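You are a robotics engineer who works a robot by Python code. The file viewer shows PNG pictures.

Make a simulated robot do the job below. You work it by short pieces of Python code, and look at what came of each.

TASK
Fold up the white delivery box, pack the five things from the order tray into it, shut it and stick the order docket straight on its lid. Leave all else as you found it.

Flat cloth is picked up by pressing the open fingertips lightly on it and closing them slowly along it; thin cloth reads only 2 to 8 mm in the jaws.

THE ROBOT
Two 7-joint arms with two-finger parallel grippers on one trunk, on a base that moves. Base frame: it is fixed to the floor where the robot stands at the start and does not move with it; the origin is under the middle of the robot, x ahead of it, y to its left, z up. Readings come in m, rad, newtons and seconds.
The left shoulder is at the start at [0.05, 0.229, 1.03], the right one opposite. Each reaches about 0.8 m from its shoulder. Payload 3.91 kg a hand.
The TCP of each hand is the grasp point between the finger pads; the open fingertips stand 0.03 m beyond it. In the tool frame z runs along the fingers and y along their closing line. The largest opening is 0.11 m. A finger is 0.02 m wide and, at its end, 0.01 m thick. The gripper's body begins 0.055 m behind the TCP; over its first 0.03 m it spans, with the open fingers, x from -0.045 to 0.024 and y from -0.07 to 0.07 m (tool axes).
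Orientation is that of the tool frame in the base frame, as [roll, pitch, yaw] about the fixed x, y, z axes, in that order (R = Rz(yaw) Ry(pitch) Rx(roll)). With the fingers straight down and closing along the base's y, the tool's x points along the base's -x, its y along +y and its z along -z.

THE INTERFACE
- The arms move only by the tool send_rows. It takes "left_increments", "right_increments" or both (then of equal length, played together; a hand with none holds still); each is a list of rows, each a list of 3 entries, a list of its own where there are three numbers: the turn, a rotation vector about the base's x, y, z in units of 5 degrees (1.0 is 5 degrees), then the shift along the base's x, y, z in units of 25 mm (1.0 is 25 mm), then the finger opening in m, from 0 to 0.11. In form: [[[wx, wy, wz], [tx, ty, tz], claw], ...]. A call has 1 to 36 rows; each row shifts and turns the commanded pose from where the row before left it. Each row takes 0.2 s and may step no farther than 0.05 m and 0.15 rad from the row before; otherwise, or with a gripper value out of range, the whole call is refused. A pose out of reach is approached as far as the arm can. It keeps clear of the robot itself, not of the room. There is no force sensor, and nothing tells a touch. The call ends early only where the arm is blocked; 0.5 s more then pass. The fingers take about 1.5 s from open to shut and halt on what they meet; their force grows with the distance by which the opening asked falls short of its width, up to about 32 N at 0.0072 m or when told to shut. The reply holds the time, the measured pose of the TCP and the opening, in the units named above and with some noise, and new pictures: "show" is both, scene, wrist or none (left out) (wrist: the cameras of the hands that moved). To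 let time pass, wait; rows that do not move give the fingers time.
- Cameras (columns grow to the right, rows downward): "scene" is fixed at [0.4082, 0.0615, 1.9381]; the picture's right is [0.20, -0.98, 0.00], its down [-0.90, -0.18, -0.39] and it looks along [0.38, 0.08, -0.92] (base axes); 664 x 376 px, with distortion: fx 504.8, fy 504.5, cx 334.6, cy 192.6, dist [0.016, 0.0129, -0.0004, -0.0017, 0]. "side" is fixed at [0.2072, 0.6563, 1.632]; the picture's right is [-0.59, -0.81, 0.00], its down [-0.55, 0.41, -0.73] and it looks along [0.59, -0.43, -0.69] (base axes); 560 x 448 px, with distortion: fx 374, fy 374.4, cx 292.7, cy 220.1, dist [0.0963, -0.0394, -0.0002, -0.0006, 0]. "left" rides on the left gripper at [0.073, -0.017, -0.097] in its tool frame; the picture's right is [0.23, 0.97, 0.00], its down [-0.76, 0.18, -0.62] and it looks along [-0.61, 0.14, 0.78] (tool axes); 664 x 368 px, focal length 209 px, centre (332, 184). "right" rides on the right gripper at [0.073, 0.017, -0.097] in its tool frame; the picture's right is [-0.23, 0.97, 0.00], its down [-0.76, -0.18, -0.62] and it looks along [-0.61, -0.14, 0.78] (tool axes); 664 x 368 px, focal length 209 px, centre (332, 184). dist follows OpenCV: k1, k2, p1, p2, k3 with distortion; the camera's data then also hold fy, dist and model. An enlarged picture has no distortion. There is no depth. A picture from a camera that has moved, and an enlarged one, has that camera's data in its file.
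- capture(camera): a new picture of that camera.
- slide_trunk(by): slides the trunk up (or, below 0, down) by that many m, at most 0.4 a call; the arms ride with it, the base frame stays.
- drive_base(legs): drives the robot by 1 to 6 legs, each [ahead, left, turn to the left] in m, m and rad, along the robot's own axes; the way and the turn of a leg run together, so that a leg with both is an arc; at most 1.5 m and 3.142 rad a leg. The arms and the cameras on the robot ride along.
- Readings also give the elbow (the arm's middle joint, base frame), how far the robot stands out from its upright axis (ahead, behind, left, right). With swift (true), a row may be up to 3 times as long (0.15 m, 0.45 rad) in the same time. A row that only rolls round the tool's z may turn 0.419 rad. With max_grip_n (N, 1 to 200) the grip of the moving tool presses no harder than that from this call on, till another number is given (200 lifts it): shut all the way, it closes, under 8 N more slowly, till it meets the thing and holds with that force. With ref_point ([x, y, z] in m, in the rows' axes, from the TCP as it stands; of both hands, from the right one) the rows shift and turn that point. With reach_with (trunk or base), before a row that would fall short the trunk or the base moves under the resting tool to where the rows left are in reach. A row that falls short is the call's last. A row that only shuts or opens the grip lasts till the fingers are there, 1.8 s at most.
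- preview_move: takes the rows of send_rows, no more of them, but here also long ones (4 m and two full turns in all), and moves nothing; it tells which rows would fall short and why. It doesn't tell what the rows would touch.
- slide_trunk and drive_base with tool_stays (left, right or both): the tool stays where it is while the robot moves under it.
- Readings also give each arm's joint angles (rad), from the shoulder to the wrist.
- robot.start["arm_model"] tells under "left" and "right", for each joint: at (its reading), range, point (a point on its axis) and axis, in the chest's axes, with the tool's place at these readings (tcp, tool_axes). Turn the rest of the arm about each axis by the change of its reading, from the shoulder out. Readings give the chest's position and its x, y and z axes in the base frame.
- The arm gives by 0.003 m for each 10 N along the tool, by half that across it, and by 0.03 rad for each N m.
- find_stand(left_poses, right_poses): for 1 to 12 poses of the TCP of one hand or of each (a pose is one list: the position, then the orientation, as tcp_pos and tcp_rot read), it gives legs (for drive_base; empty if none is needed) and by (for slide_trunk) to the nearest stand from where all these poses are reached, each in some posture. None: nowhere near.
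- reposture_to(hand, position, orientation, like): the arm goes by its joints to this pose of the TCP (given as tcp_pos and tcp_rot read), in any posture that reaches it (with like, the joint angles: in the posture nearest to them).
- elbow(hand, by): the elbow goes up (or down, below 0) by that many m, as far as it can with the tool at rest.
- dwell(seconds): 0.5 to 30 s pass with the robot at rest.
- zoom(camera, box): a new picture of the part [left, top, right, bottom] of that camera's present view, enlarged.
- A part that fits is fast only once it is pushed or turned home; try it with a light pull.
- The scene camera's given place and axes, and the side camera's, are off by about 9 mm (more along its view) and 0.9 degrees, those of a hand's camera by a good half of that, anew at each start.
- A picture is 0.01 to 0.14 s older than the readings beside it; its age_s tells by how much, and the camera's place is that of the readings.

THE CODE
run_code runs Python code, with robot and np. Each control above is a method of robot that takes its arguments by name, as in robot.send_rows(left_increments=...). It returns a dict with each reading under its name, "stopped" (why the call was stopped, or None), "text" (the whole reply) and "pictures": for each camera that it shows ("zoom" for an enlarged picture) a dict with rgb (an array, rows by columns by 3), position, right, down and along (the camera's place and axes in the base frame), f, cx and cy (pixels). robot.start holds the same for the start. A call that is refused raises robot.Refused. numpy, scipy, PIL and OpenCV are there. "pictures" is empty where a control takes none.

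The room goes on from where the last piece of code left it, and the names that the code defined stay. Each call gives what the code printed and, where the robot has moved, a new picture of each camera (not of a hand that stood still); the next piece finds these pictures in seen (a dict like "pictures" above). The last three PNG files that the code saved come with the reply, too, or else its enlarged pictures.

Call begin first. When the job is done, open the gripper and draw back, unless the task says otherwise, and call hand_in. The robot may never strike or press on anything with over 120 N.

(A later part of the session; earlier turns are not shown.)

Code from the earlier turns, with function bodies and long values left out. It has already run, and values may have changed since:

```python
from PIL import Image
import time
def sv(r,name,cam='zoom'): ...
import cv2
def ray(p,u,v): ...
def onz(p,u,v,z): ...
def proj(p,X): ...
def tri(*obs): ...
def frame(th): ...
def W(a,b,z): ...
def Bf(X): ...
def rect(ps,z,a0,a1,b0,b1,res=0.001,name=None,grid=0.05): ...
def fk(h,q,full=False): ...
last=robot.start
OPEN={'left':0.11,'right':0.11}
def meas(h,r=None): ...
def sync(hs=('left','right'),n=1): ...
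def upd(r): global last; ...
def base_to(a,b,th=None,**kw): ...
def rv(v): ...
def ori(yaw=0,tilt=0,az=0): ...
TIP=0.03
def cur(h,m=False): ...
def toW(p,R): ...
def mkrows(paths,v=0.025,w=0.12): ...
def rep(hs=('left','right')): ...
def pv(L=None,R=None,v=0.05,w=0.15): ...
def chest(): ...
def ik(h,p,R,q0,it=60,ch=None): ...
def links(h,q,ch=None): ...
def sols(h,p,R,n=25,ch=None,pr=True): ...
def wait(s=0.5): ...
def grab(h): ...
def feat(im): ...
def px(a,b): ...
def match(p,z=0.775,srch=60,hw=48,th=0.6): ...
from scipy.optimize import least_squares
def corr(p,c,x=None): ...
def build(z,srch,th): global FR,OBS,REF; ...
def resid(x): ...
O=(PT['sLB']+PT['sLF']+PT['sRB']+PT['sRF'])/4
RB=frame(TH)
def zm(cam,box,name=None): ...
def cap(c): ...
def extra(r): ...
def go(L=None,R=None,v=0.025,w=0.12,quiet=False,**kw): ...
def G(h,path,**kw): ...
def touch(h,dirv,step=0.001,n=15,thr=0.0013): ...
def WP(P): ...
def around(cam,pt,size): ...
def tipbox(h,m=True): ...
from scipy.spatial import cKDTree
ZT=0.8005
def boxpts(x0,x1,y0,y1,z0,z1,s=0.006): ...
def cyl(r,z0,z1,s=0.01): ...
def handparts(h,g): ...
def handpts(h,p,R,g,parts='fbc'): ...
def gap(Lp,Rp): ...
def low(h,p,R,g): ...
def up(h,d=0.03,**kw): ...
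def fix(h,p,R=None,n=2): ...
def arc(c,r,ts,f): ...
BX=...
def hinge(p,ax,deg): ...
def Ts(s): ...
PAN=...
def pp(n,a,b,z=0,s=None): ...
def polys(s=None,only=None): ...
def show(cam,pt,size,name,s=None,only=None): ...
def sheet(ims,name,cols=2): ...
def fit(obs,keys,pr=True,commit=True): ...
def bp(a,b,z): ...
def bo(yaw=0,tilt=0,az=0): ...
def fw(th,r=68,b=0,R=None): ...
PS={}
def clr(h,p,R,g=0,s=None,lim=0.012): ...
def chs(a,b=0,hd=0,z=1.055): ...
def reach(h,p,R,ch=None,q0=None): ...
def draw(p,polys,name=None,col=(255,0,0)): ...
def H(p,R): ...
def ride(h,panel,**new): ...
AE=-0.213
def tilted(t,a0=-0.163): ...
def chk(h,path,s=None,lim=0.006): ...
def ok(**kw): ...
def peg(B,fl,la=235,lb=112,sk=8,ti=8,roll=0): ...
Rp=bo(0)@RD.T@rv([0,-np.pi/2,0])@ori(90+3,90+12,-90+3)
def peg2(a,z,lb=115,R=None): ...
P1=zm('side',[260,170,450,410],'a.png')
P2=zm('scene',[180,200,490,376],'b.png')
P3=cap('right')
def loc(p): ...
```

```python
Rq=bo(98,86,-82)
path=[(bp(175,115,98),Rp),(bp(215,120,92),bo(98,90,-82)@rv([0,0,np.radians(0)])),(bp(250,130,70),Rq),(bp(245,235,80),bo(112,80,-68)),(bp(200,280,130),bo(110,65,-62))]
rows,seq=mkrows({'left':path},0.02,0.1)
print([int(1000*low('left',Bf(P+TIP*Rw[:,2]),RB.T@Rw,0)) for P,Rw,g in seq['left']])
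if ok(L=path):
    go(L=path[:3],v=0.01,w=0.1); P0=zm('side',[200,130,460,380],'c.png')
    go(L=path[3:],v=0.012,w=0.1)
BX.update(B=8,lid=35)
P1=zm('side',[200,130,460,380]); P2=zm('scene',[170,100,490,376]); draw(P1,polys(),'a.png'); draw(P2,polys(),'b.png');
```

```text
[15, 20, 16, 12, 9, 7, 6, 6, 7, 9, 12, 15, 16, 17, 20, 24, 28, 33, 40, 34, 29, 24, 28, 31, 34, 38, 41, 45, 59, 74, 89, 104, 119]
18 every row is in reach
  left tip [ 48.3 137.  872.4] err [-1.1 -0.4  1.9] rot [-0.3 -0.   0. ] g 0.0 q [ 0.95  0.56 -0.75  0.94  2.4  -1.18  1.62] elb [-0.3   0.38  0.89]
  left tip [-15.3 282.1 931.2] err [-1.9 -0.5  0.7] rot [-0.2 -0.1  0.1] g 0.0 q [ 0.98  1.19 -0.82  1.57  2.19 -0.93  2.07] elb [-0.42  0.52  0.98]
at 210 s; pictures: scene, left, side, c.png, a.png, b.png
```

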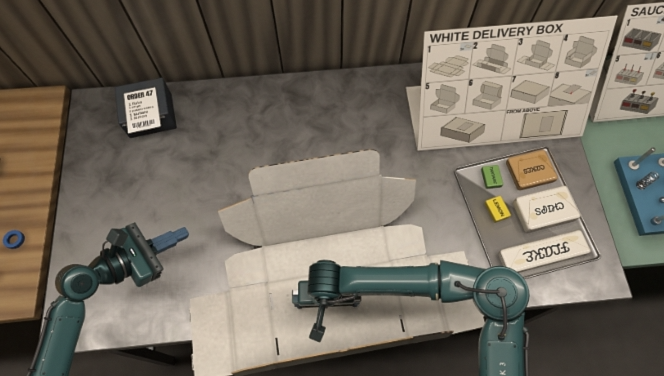

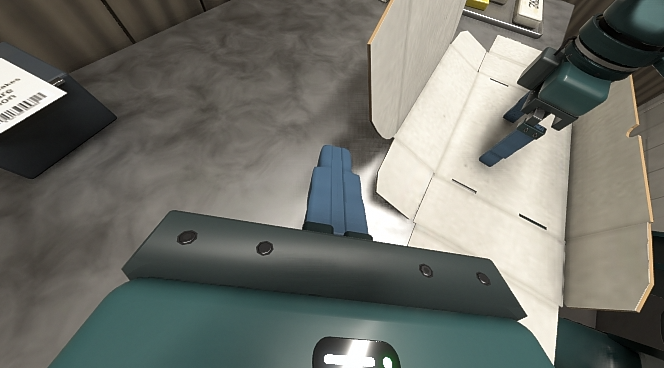

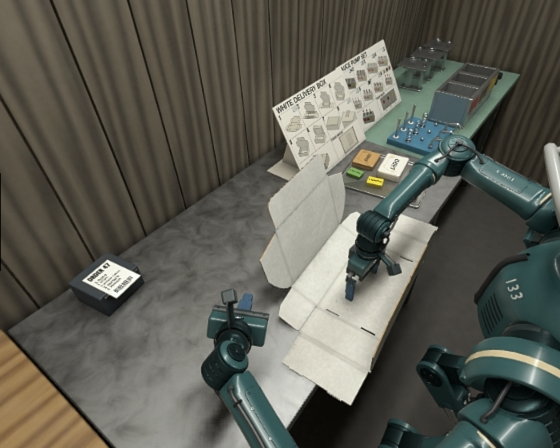

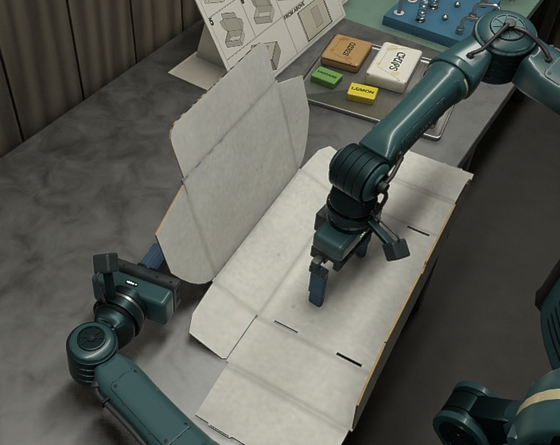

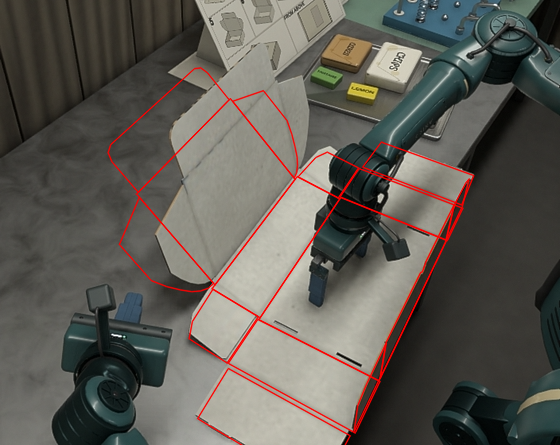

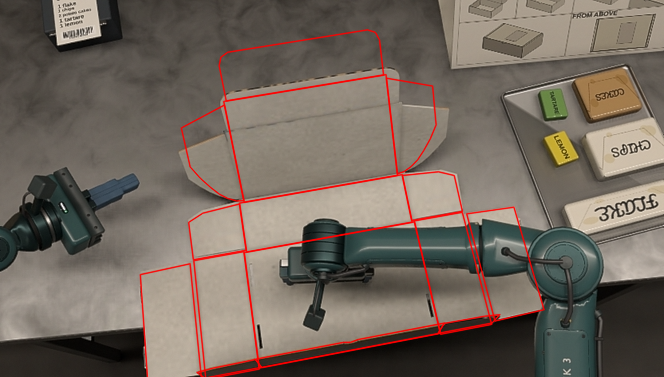

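```python
HINGE={'base':[0,1,2,3],'F':[0,1,6],'B':[0,1,2,3],'lid':[0,1,2,3],'tuck':[0]}
for n in 'LR': HINGE.update({'eB'+n:[4],'eF'+n:[4],'w'+n:[8],'s'+n:[0,2],'i'+n:[0]})
EP=[]
for n,P in PAN.items():
    P=np.array(P,float)
    for i in range(len(P)):
        if i in HINGE[n]: continue
        A_,B_=P[i],P[(i+1)%len(P)]; L_=np.linalg.norm(B_-A_); k=max(1,int(L_/7))
        for t in (np.arange(k)+0.5)/k: EP.append((n,A_+t*(B_-A_),(B_-A_)/L_))
def robomask(p):
    h,w=p['rgb'].shape[:2]; dep=np.full((h,w),9.,np.float32); P=[];Rr=[]
    for hd in('left','right'):
        pm,Rm=cur(hd,True); X=handpts(hd,pm,Rm,last[hd+'_opening'])[::3]; P.append(X); Rr+= [0.011]*len(X)
        lk=links(hd,np.array(last[hd+'_joint angles']))
        for A_,B_,r in((lk[1],lk[3],0.065),(lk[3],lk[5],0.055)):
            for t in np.linspace(0,1,14): P.append([A_+t*(B_-A_)]); Rr.append(r)
    P=np.vstack(P)@RB.T+O; Rr=np.array(Rr); d=(P-p['position'])@p['along']; m=d>0.025; P,Rr,d=P[m],Rr[m],d[m]; uv=proj(p,P)
    for i in np.argsort(-d):
        if abs(uv[i]).max()<5000: cv2.circle(dep,(int(uv[i,0]),int(uv[i,1])),int(Rr[i]/d[i]*p['f'])+1,float(d[i]),-1)
    return dep
def edgeW(s):
    T=Ts(s); X=np.array([(T[n]@[q[0]/1000,q[1]/1000,0,1])[:3] for n,q,t in EP]); D=np.array([T[n][:3,:2]@t for n,q,t in EP])
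    return X@RB.T+O,D@RB.T
def afit(ps,keys,rng=(14,9,5,3,3),pr=True,skip=()):
    gs=[cv2.GaussianBlur(p['rgb'].astype(np.float32),(0,0),0.9) for p in ps]; ms=[robomask(p) for p in ps]
    x0=np.array([BX[k] for k in keys],float); sc=np.array([0.001 if k in('a','b','z') else 1 for k in keys]); x=x0.copy(); own=np.array([e[0] for e in EP])
    for Rm in rng:
        s=dict(BX,**dict(zip(keys,x))); X,D=edgeW(s); T=Ts(s); M=[]
        for p,g,dep in zip(ps,gs,ms):
            h,w=g.shape[:2]; d=(X-p['position'])@p['along']; vis=(d>0.04)&~np.isin(own,skip)
            uv=proj(p,X); t=proj(p,X+0.001*D)-uv; tl=np.linalg.norm(t,axis=1); t/=tl[:,None]+1e-9; nr=np.c_[-t[:,1],t[:,0]]; k=p['f']/np.maximum(d,0.04)/1000
            vis&=(uv[:,0]>4)&(uv[:,0]<w-5)&(uv[:,1]>4)&(uv[:,1]<h-5)&(tl>0.3*k)
            ui=np.clip(np.nan_to_num(uv),0,[w-1,h-1]).astype(int); vis&=dep[ui[:,1],ui[:,0]]>d
            o=Bf(p['position']); Xb=(X-O)@RB
            for n,P in PAN.items():
                Ti=np.linalg.inv(T[n]); ol=Ti[:3,:3]@o+Ti[:3,3]; Xl=Xb@Ti[:3,:3].T+Ti[:3,3]
                lam=ol[2]/(ol[2]-Xl[:,2]+1e-12); Pf=np.array(P,np.float32)
                for i in np.where(vis&(own!=n)&(lam>0)&(lam<1)&(np.abs(Xl[:,2])>0.0015))[0]:
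                    c=(ol+lam[i]*(Xl[i]-ol))*1000
                    if cv2.pointPolygonTest(Pf,(float(c[0]),float(c[1])),False)>=0: vis[i]=False
            idx=np.where(vis)[0]
            if len(idx)==0: continue
            off=np.linspace(-Rm,Rm,int(Rm*5)+1); S=uv[idx,None]+off[None,:,None]*(k[idx,None]*nr[idx])[:,None]; st=nr[idx][:,None]*1.0
            sm=lambda Q: cv2.remap(g,Q[...,0].astype(np.float32),Q[...,1].astype(np.float32),cv2.INTER_LINEAR,borderMode=cv2.BORDER_REPLICATE)
            gr=np.linalg.norm(sm(S+st)-sm(S-st),axis=2); j=(np.sqrt(gr)*np.exp(-0.5*(off/Rm)**2)).argmax(1); ar=np.arange(len(idx)); okm=gr[ar,j]>10
            M.append((p,idx[okm],S[ar,j][okm],nr[idx][okm],k[idx][okm]))
        def f(xx):
            X,_=edgeW(dict(BX,**dict(zip(keys,xx))))
            return np.concatenate([((proj(p,X[i])-q)*nr).sum(1)/k for p,i,q,nr,k in M if len(i)]+[(xx-x)/sc*0.03])
        so=least_squares(f,x,x_scale=sc,loss='cauchy',f_scale=Rm/3.5,max_nfev=12); x=so.x
    BX.update({k:float(v) for k,v in zip(keys,x)})
    if pr: print({k:round(float(v/s_),1) for k,v,s_ in zip(keys,x,sc)},'n',len(so.fun),'med %.1f'%np.median(np.abs(so.fun)))
def look(keys=None,hands=('left','right'),cs=None,size=300,rng=(14,9,5,3,3),raw=False,skip=()):
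    c=bp(30,0,70) if cs is None else cs
    ps=[zm('side',around('side',c,size*0.9)),zm('scene',around('scene',c,size*1.15))]+[cap(h) for h in hands]
    if keys: afit(ps,keys.split(),rng,skip=skip)
    sheet([p['rgb'] if raw else draw(p,polys()) for p in ps],'a.png'); return ps
BX.update(B=12,lid=53)
t=time.time(); ps=look('a b yaw F B lid tuck wL wR'); print(time.time()-t)
```

```text
{'a': -185.6, 'b': -14.0, 'yaw': 4.7, 'F': 91.0, 'B': 21.1, 'lid': 51.9, 'tuck': 1.0, 'wL': -1.3, 'wR': 1.3} n 738 med 0.3
7.5273942947387695
at 210 s; pictures: a.png
```

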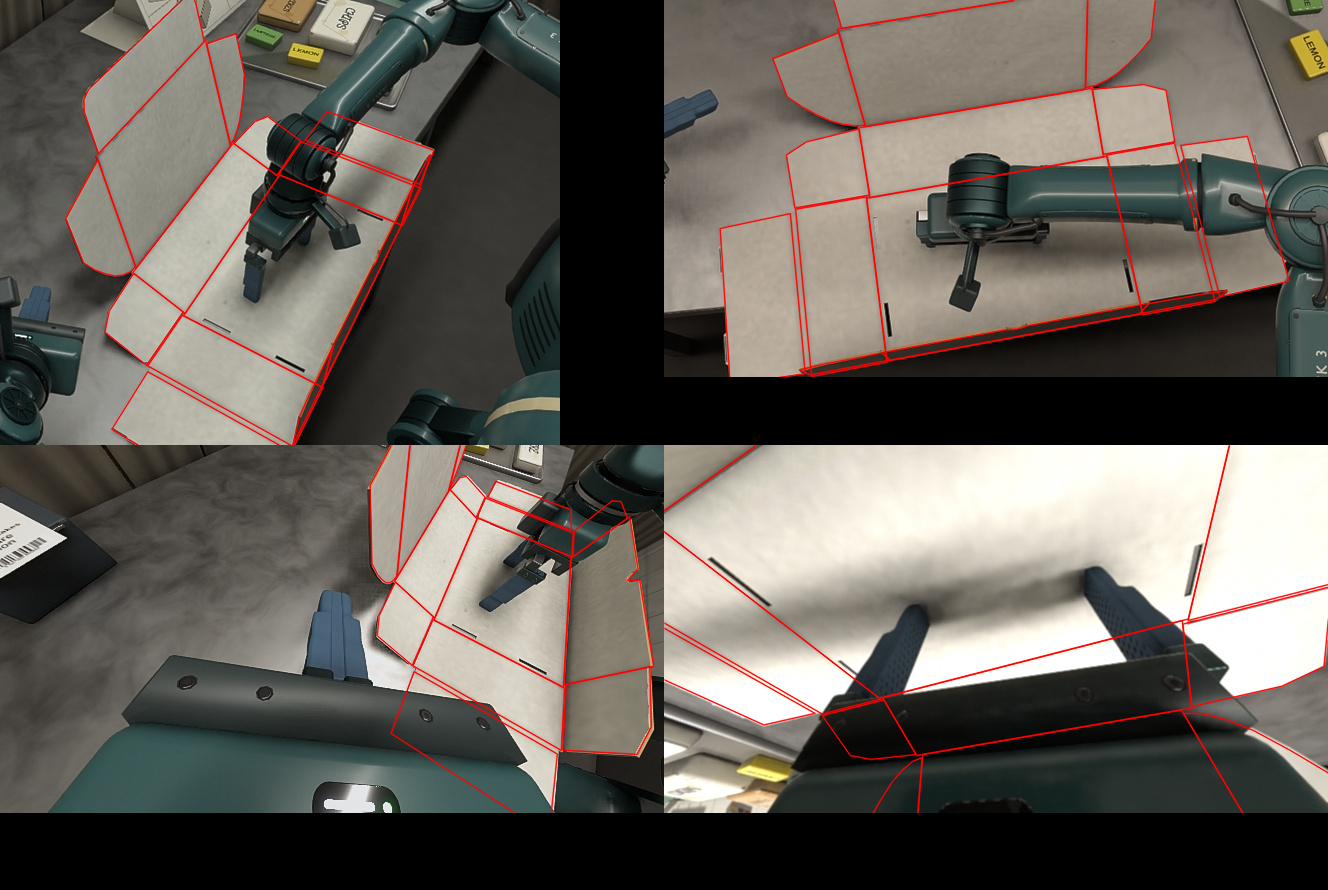

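```python
gp=pp('F',-91-45,-70); Rg=bo(-90)
path=[(cur('right')[0]+[0,0,0.05],),(bp(-10,-10,130),bo(-40),0.07),(gp+[0,0,0.075],Rg,0.045)]
chk('right',path)
if ok(R=path+[(gp,)]):
    go(R=path,w=0.15); go(R=[(gp,)],v=0.015); fix('right',gp,Rg)
    go(R=[(None,None,0.02)],quiet=True); go(R=[(None,None,0.008)],quiet=True); go(R=[(None,None,0.0)])
    go(R=[ride('right','base',a=-0.178,b=-0.005,yaw=0)],v=0.005,w=0.02); BX.update(a=-0.178,b=-0.005,yaw=0,F=90)
    ps=look('a b yaw F B lid',hands=('left',))
```

```text
chk 16 []
13 every row is in reach
  right tip [-271.4  -92.6  921.4] err [-1.6 -1.5 -0.3] rot [ 0.1 -0.3 -0.2] g 45.5 q [ 2.19  0.6  -1.8   2.21 -1.08  1.39 -0.15] elb [-0.31 -0.39  1.18]
  right tip [-271.5  -91.1  846.8] err [-1.8  0.   0.1] rot [-0.  -0.1  0.2] g 45.5 q [ 2.07  0.56 -1.93  2.27 -1.3   1.25 -0.07] elb [-0.29 -0.38  1.15]
  right tip [-271.4  -92.2  846.9] err [-2.3 -0.2 -1. ] rot [ 0.1 -0.1  0. ] g 2.8 q [ 2.06  0.57 -1.93  2.26 -1.28  1.25 -0.09] elb [-0.29 -0.38  1.16]
  right tip [-269.1  -75.7  848.9] err [-1.4  0.3  1. ] rot [0.1 0.1 0.2] g 2.7 q [ 2.06  0.51 -1.92  2.23 -1.27  1.24  0.02] elb [-0.28 -0.36  1.16]
{'a': -177.3, 'b': -4.9, 'yaw': 0.4, 'F': 88.7, 'B': 20.1, 'lid': 52.5} n 758 med 0.6
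at 219 s; pictures: scene, right, side, a.png
```

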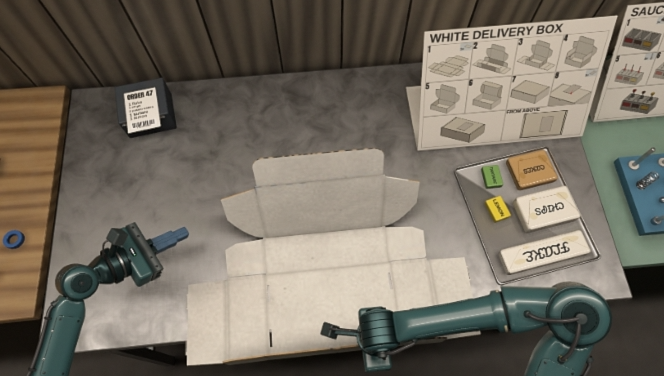

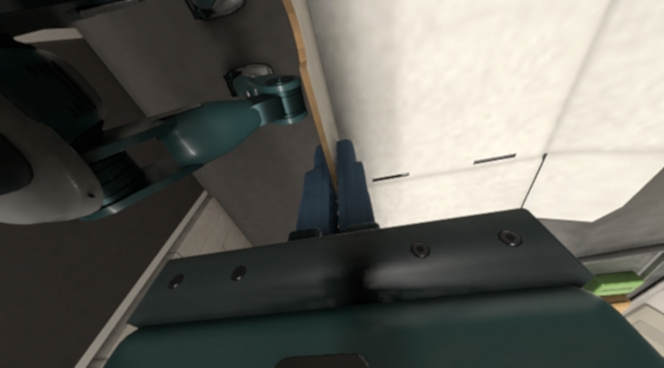

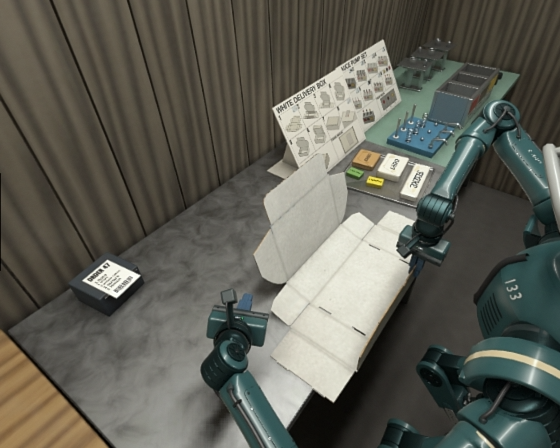

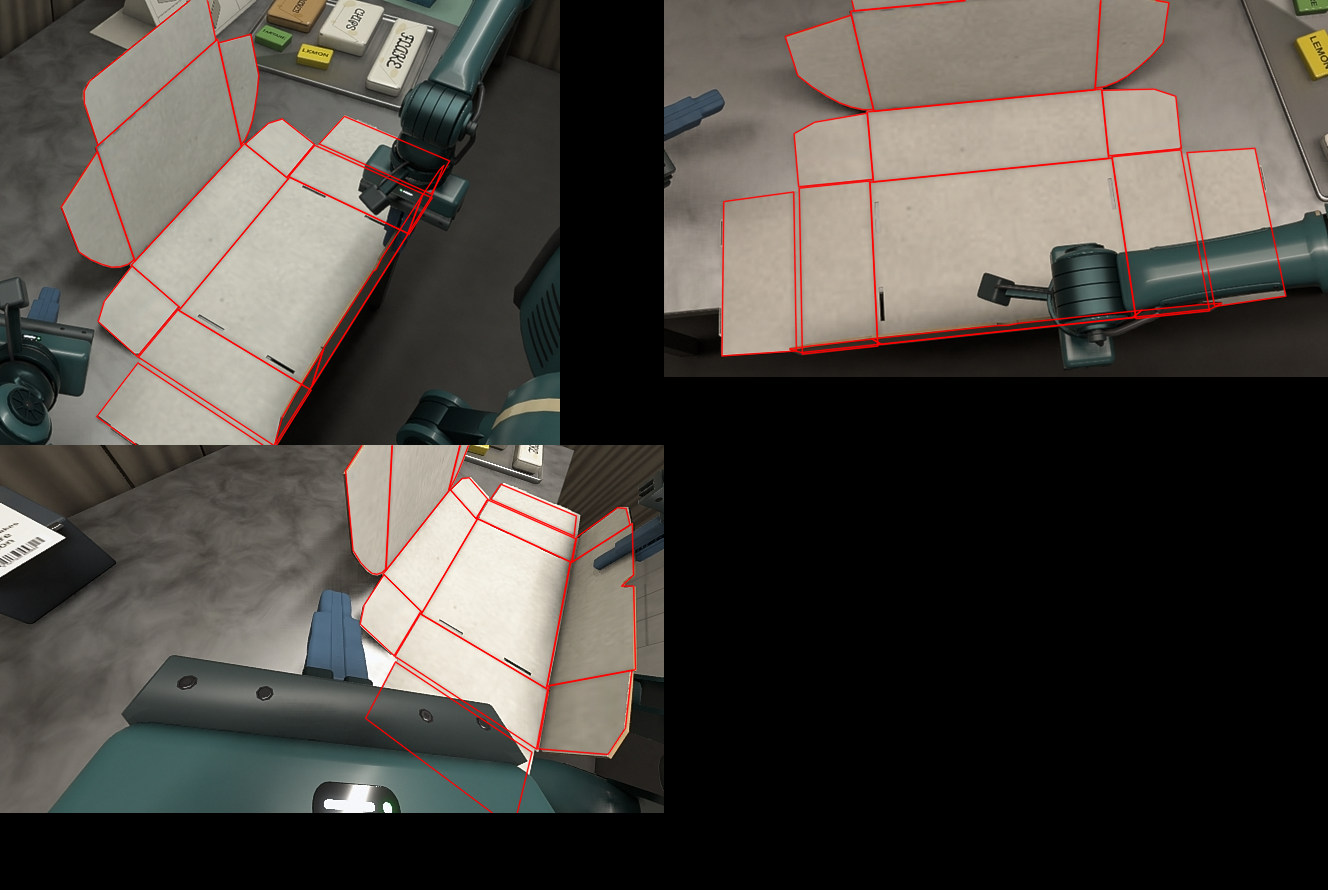

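```python
def armclr(h,q,s=None,ch=None):
    lk=links(h,q,ch); T=Ts(s or BX); X=np.vstack([(PS[n][::5]@T[n].T)[:,:3] for n in PS]); t=cKDTree(X); d=9; tb=9
    for A_,B_,r0,r1 in((lk[1],lk[3],0.06,0.06),(lk[3],lk[5],0.055,0.04)):
        u=np.linspace(0,1,20); P=A_+u[:,None]*(B_-A_); r=r0+u*(r1-r0)
        d=min(d,(t.query(P)[0]-r).min()); tb=min(tb,(np.hypot(np.maximum(AE-P[:,0],0),np.maximum(P[:,2]-ZT,0))-r).min())
    return 'arm-box %d arm-table %d'%(d*1000,tb*1000)
def eargrip(s,r=48,b=150,sk=30,k=1):
    T=Ts(s)['B']; c,n=np.cos(np.radians(sk)),np.sin(np.radians(sk))
    z=np.array([-n,-k*c,0]); x=np.array([c,-k*n,0]); R=T[:3,:3]@np.c_[x,np.cross(z,x),z]
    return ((T@[(91+r)/1000,k*b/1000,0,1])[:3],R)
A0=BX['a']
sT=dict(BX,F=100,B=22,**tilted(22,A0))
q=np.array(last['left_joint angles'])
for s,kw in [(sT,dict(r=48+45,b=150+78)),(sT,{}),(dict(sT,B=50,**tilted(14,A0)),{}),(dict(sT,B=80,**tilted(4,A0)),{}),(dict(BX,B=100),{}),(dict(BX,B=120,lid=45),{}),(dict(BX,B=134,lid=35),{})]:
    p=eargrip(s,**kw); rr=reach('left',*p,q0=q); q=rr[1]
    print(s['B'],np.round(p[0],3),clr('left',*p,0.003,s,0.012),rr,armclr('left',q,s))
```

```text
22 [-0.031  0.224  0.914] {} ('e 0 m 0.00', array([ 1.51,  0.5 , -1.66,  0.37,  2.79, -2.01,  2.16]), array([-0.25,  0.36,  1.02])) arm-box 128 arm-table 147
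22 [-0.063  0.146  0.883] {'f:B': 8, 'f:eBL': 2} ('e 0 m 0.06', array([ 1.47,  0.66, -1.66,  0.96,  2.8 , -1.6 ,  2.26]), array([-0.27,  0.4 ,  1.01])) arm-box 93 arm-table 114
50 [-0.07   0.146  0.876] {'f:B': 8, 'f:eBL': 2} ('e 0 m 0.18', array([ 1.49,  0.82, -1.63,  1.24,  2.68, -1.35,  2.05]), array([-0.3 ,  0.44,  1.01])) arm-box 116 arm-table 134
80 [-0.083  0.146  0.858] {'f:B': 8, 'f:eBL': 2} ('e 0 m 0.30', array([ 1.45,  0.97, -1.6 ,  1.5 ,  2.56, -1.08,  1.82]), array([-0.34,  0.47,  1.01])) arm-box 118 arm-table 127
100 [-0.096  0.146  0.849] {'f:B': 8, 'f:eBL': 2} ('e 0 m 0.38', array([ 1.39,  1.08, -1.57,  1.7 ,  2.48, -0.86,  1.63]), array([-0.37,  0.49,  1.  ])) arm-box 115 arm-table 117
120 [-0.111  0.146  0.843] {'f:B': 8, 'f:eBL': 2} ('e 0 m 0.43', array([ 1.27,  1.2 , -1.52,  1.9 ,  2.43, -0.61,  1.33]), array([-0.4 ,  0.51,  1.  ])) arm-box 98 arm-table 97
134 [-0.121  0.146  0.836] {'f:B': 8, 'f:eBL': 2, 'b:sL': 10, 'b:iL': 2, 'low': 1} ('e 0 m 0.37', array([ 1.12,  1.26, -1.44,  1.99,  2.49, -0.44,  1.  ]), array([-0.43,  0.52,  0.99])) arm-box 78 arm-table 76
at 219 s; pictures: none, as the robot has not moved
```

```python
F0=BX['F']
path=[ride('right','F',F=F0+0.45*t,**tilted(t,A0)) for t in (5,10,16,22)]
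if ok(R=path):
    go(R=path,v=0.005,w=0.03); BX.update(F=F0+0.45*22,B=22,**tilted(22,A0))
    ps=look('a b z yaw pitch roll F B lid',hands=('left',))
```

```text
4 every row is in reach
  right tip [-276.6  -76.9  826.9] err [-2.8 -0.9  0.7] rot [-0.1 -0.1  0. ] g 2.7 q [ 2.1   0.44 -1.99  2.4  -1.57  1.17  0.32] elb [-0.28 -0.34  1.17]
{'a': -182.4, 'b': -4.6, 'z': 16.5, 'yaw': 0.2, 'pitch': -21.9, 'roll': -0.4, 'F': 99.7, 'B': 16.9, 'lid': 56.5} n 801 med 0.6
at 221 s; pictures: scene, right, side, a.png
```

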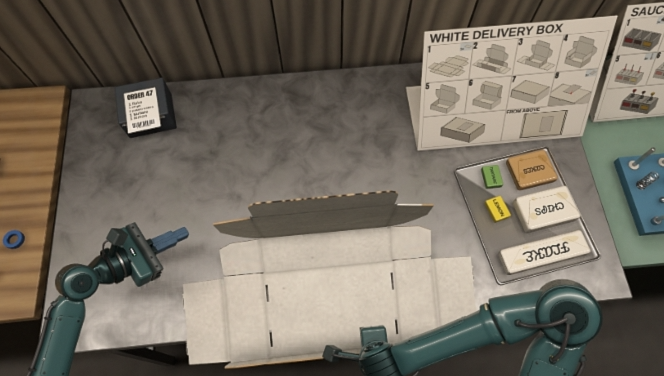

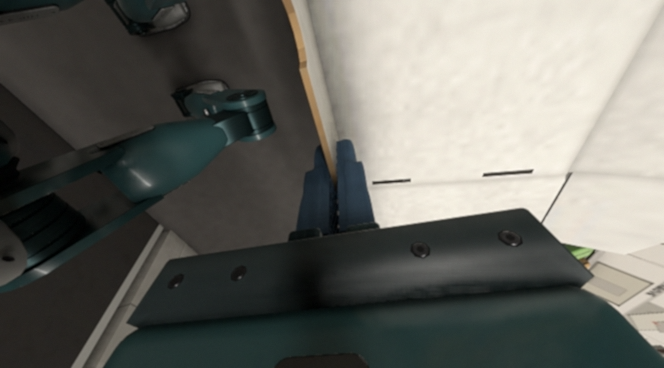

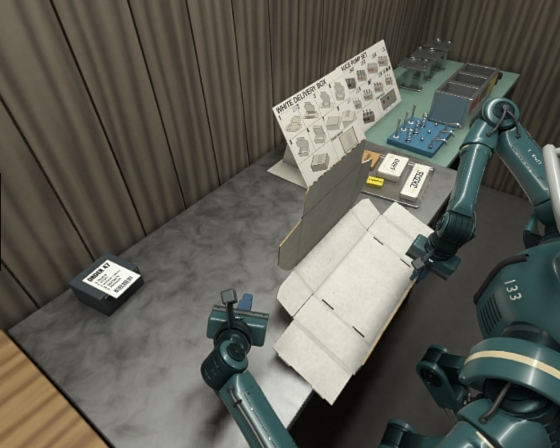

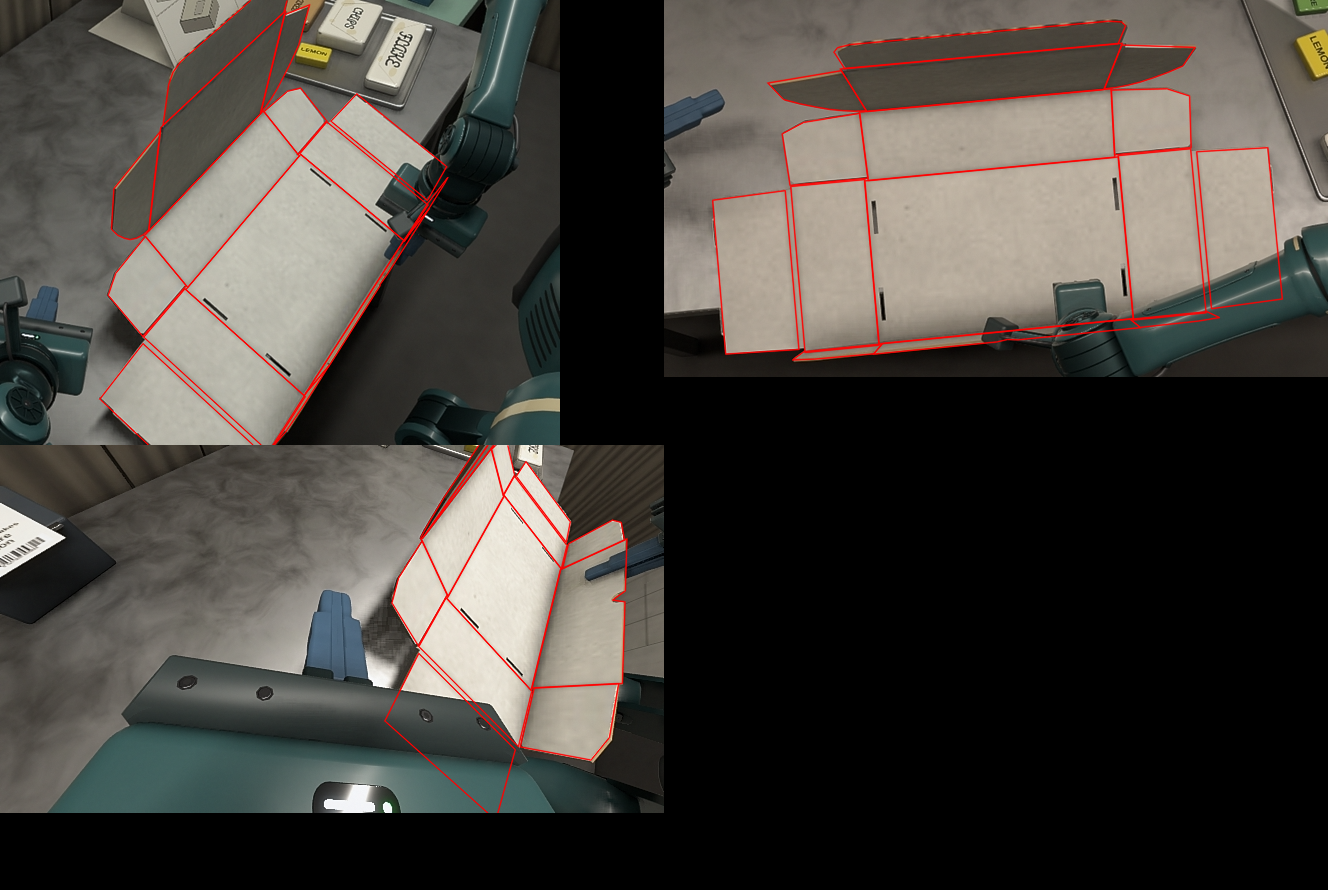

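```python
path=[eargrip(BX,85,262,8)+(0.036,),eargrip(BX,60,240,8),eargrip(BX,54,180,16),eargrip(BX,48,150,30)]
chk('left',path,lim=0.010)
if ok(L=path):
    go(L=path[:2],w=0.15); go(L=path[2:],v=0.012,w=0.08); fix('left',*path[-1]); rep(['left']); print(armclr('left',np.array(last['left_joint angles'])))
    ps=look(None,hands=('left',))
```

```text
chk 19 []
13 every row is in reach
  left tip [-52.  235.9 888. ] err [-0.8  0.  -0.1] rot [-0.2  0.2  0.3] g 36.1 q [ 1.01  0.8  -0.9   0.95  2.62 -1.64  2.43] elb [-0.33  0.44  0.92]
  left tip [-60.9 145.3 881.3] err [-0.3 -0.6  0.2] rot [-0.3  0.2  0.5] g 36.1 q [ 1.2   0.58 -1.04  0.88  2.4  -1.77  2.51] elb [-0.27  0.38  0.95]
  left tip [-61.1 145.7 881.2] err [-1.4 -0.9  0.3] rot [0.1 0.2 0. ] g 36.1 q [ 1.21  0.57 -1.04  0.87  2.39 -1.79  2.51] elb [-0.27  0.38  0.95]
arm-box 68 arm-table 96
at 226 s; pictures: scene, left, side, a.png
```

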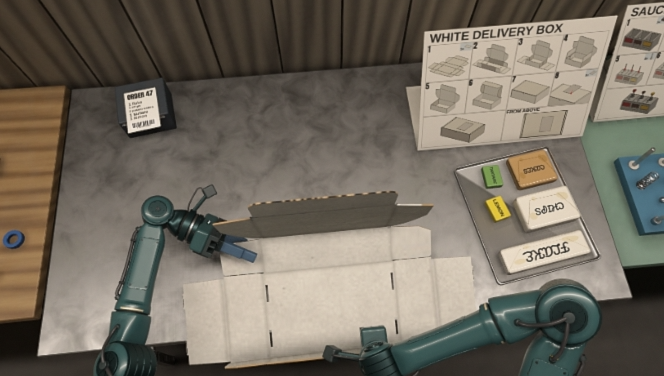

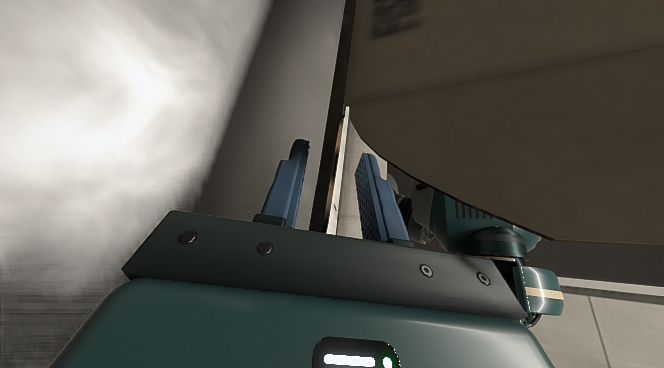

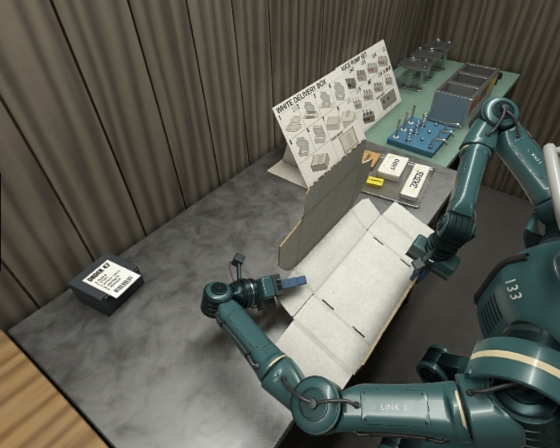

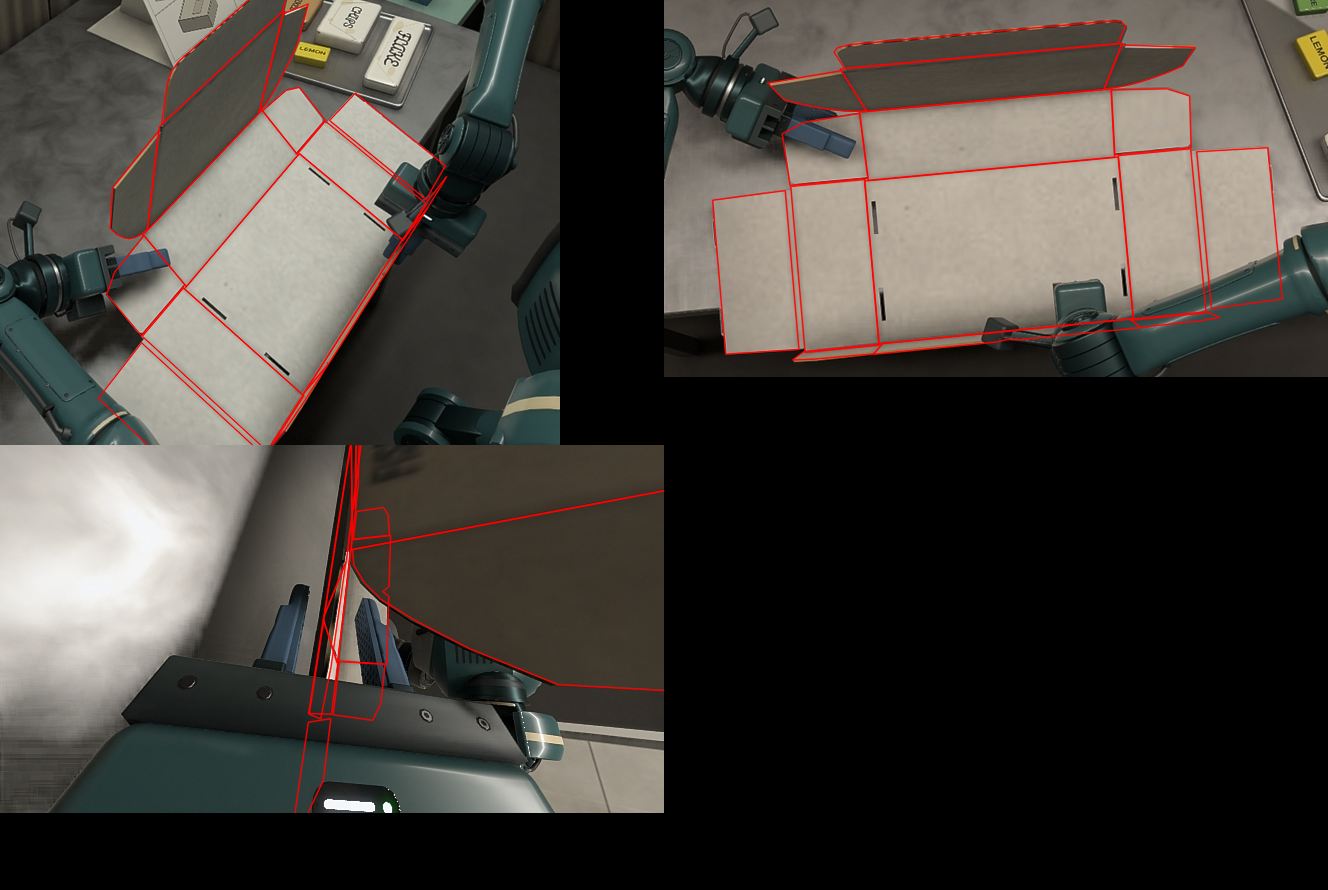

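```python
def shut(h):
    for g in (0.016,0.007,0.0):
        if g<OPEN[h]: G(h,[(None,None,g)],quiet=True)
    print(h,'grip %.1f'%(last[h+'_opening']*1000))
shut('left')
go(R=[(None,None,0.05)]); p,R=cur('right')
go(R=[(p-R[:,2]*0.06,),([-0.29,-0.2,0.93],ori(-60)),([-0.25,-0.38,0.95],ori(-10))],v=0.03,w=0.15)
sts=[dict(B=B,roll=0,**tilted(t,a)) for B,t,a in((30,19,-0.176),(45,15,-0.173),(58,11,-0.170),(70,7,-0.167),(82,3,-0.164),(92,0,-0.162),(100,0,-0.162))]
path=[ride('left','B',**s) for s in sts]
if ok(L=path):
    go(L=path,v=0.006,w=0.06); BX.update(sts[-1]); BX.update(F=93,lid=60)
    ps=look('a b z yaw pitch roll F B lid',hands=('left',)); print(armclr('left',np.array(last['left_joint angles'])))
```

```text
left grip 2.4
  right tip [-275.7  -76.5  827.3] err [-2.  -0.5  1.2] rot [0.1 0.  0.2] g 50.1 q [ 2.1   0.45 -2.    2.4  -1.58  1.16  0.31] elb [-0.28 -0.34  1.17]
  right tip [-251.9 -380.   950.3] err [-1.9 -0.   0.3] rot [-0.   0.1  0.1] g 50.1 q [ 2.22  1.46 -1.78  2.07 -1.29  1.92 -2.33] elb [-0.49 -0.53  1.06]
10 every row is in reach
  left tip [-80.3 145.2 851.9] err [-1.1 -1.1  2.4] rot [-0.6  0.7  0.1] g 2.3 q [ 0.92  0.94 -0.89  1.62  2.11 -1.11  1.85] elb [-0.36  0.47  0.93]
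{'a': -166.0, 'b': -4.5, 'z': 1.2, 'yaw': -0.8, 'pitch': 0.1, 'roll': -0.3, 'F': 91.5, 'B': 98.2, 'lid': 63.1} n 480 med 0.5
arm-box 117 arm-table 94
at 238 s; pictures: scene, right, left, side, a.png
```

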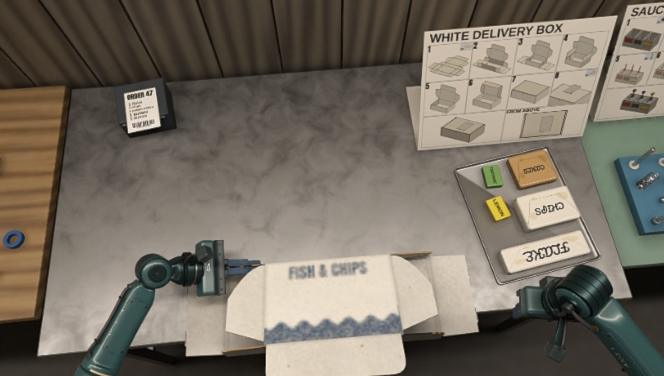

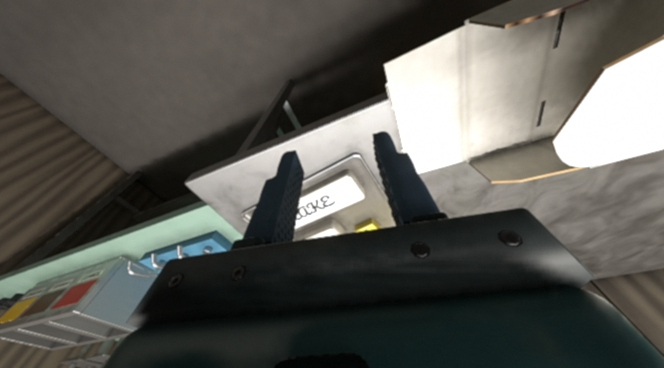

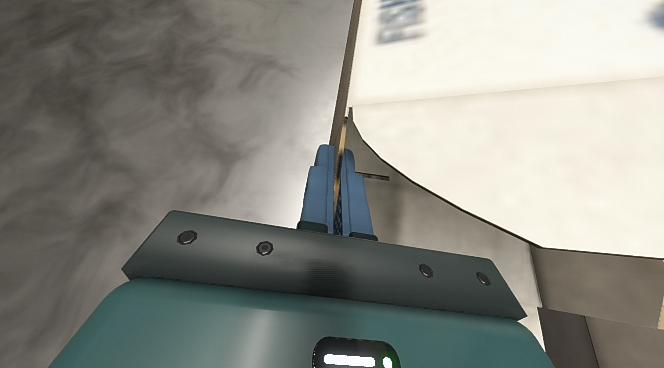

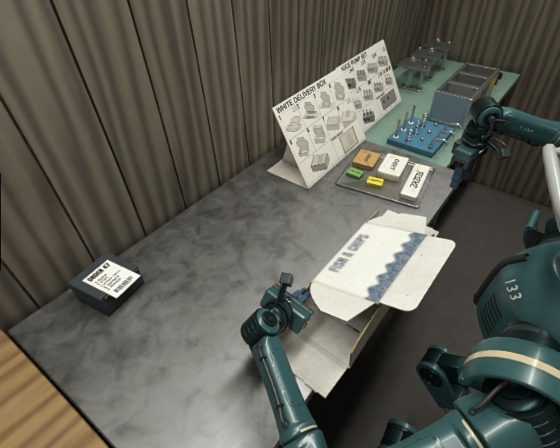

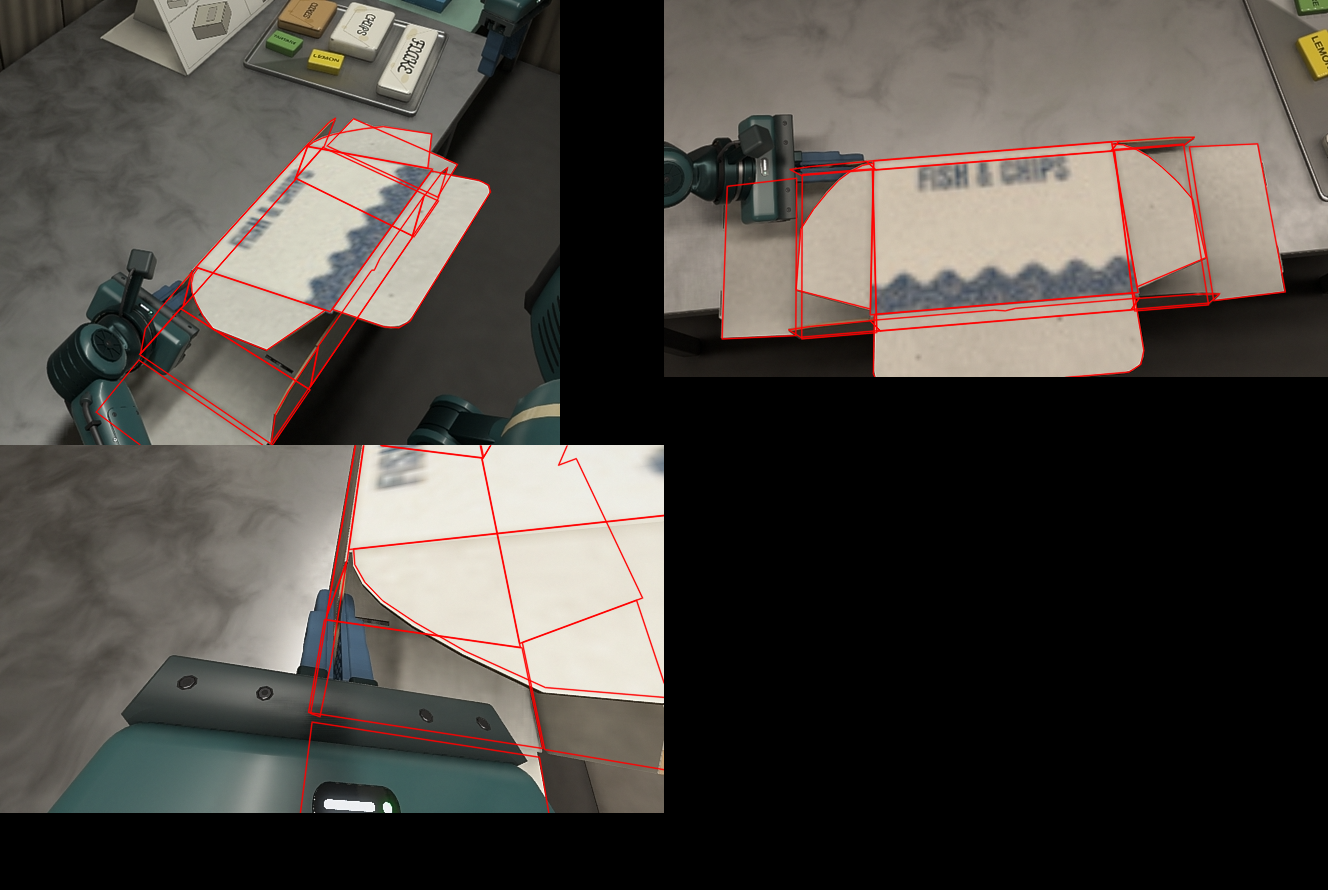

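```python
BX.update(z=0,pitch=0,roll=0); B0=BX['B']
path=[ride('left','B',B=b) for b in (105,112,119,126)]
print(clr('left',*path[-1],0.003,dict(BX,B=126,lid=45)))
back=[ride('left','B',B=b) for b in (116,106,96,86)]
if ok(L=path):
    go(L=path,v=0.005,w=0.05); BX.update(B=126,lid=45)
    ps=look('a b yaw F B lid',hands=('left',)); os_=Image.open('a.png'); os_.save('b.png')
    go(L=back,v=0.005,w=0.05); go(L=[(None,None,0.03)]); BX.update(B=86,lid=55)
    ps=look('a b yaw F B lid',hands=('left',))
```

```text
{'f:B': 10, 'f:eBL': 1, 'b:iL': 12}
4 every row is in reach
  left tip [-103.   146.5  841.9] err [-2.2 -0.2  0.8] rot [-0.2  0.6 -0.3] g 2.3 q [ 0.65  1.09 -0.78  1.89  2.08 -0.75  1.43] elb [-0.42  0.5   0.92]
{'a': -164.7, 'b': -4.8, 'yaw': -0.6, 'F': 79.5, 'B': 126.9, 'lid': 45.7} n 427 med 0.6
  left tip [-70.2 144.3 850.2] err [-1.3 -1.9  0.4] rot [-0.6  0.2 -0.1] g 2.2 q [ 1.    0.86 -0.93  1.47  2.14 -1.26  1.97] elb [-0.34  0.45  0.93]
  left tip [-70.3 144.2 850.1] err [-1.3 -2.   0.3] rot [-0.6  0.2 -0.1] g 30.3 q [ 1.    0.86 -0.93  1.47  2.14 -1.26  1.97] elb [-0.34  0.45  0.93]
{'a': -165.0, 'b': -5.1, 'yaw': -0.7, 'F': 79.0, 'B': 86.8, 'lid': 58.9} n 449 med 0.9
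at 245 s; pictures: scene, left, side, b.png, a.png
```

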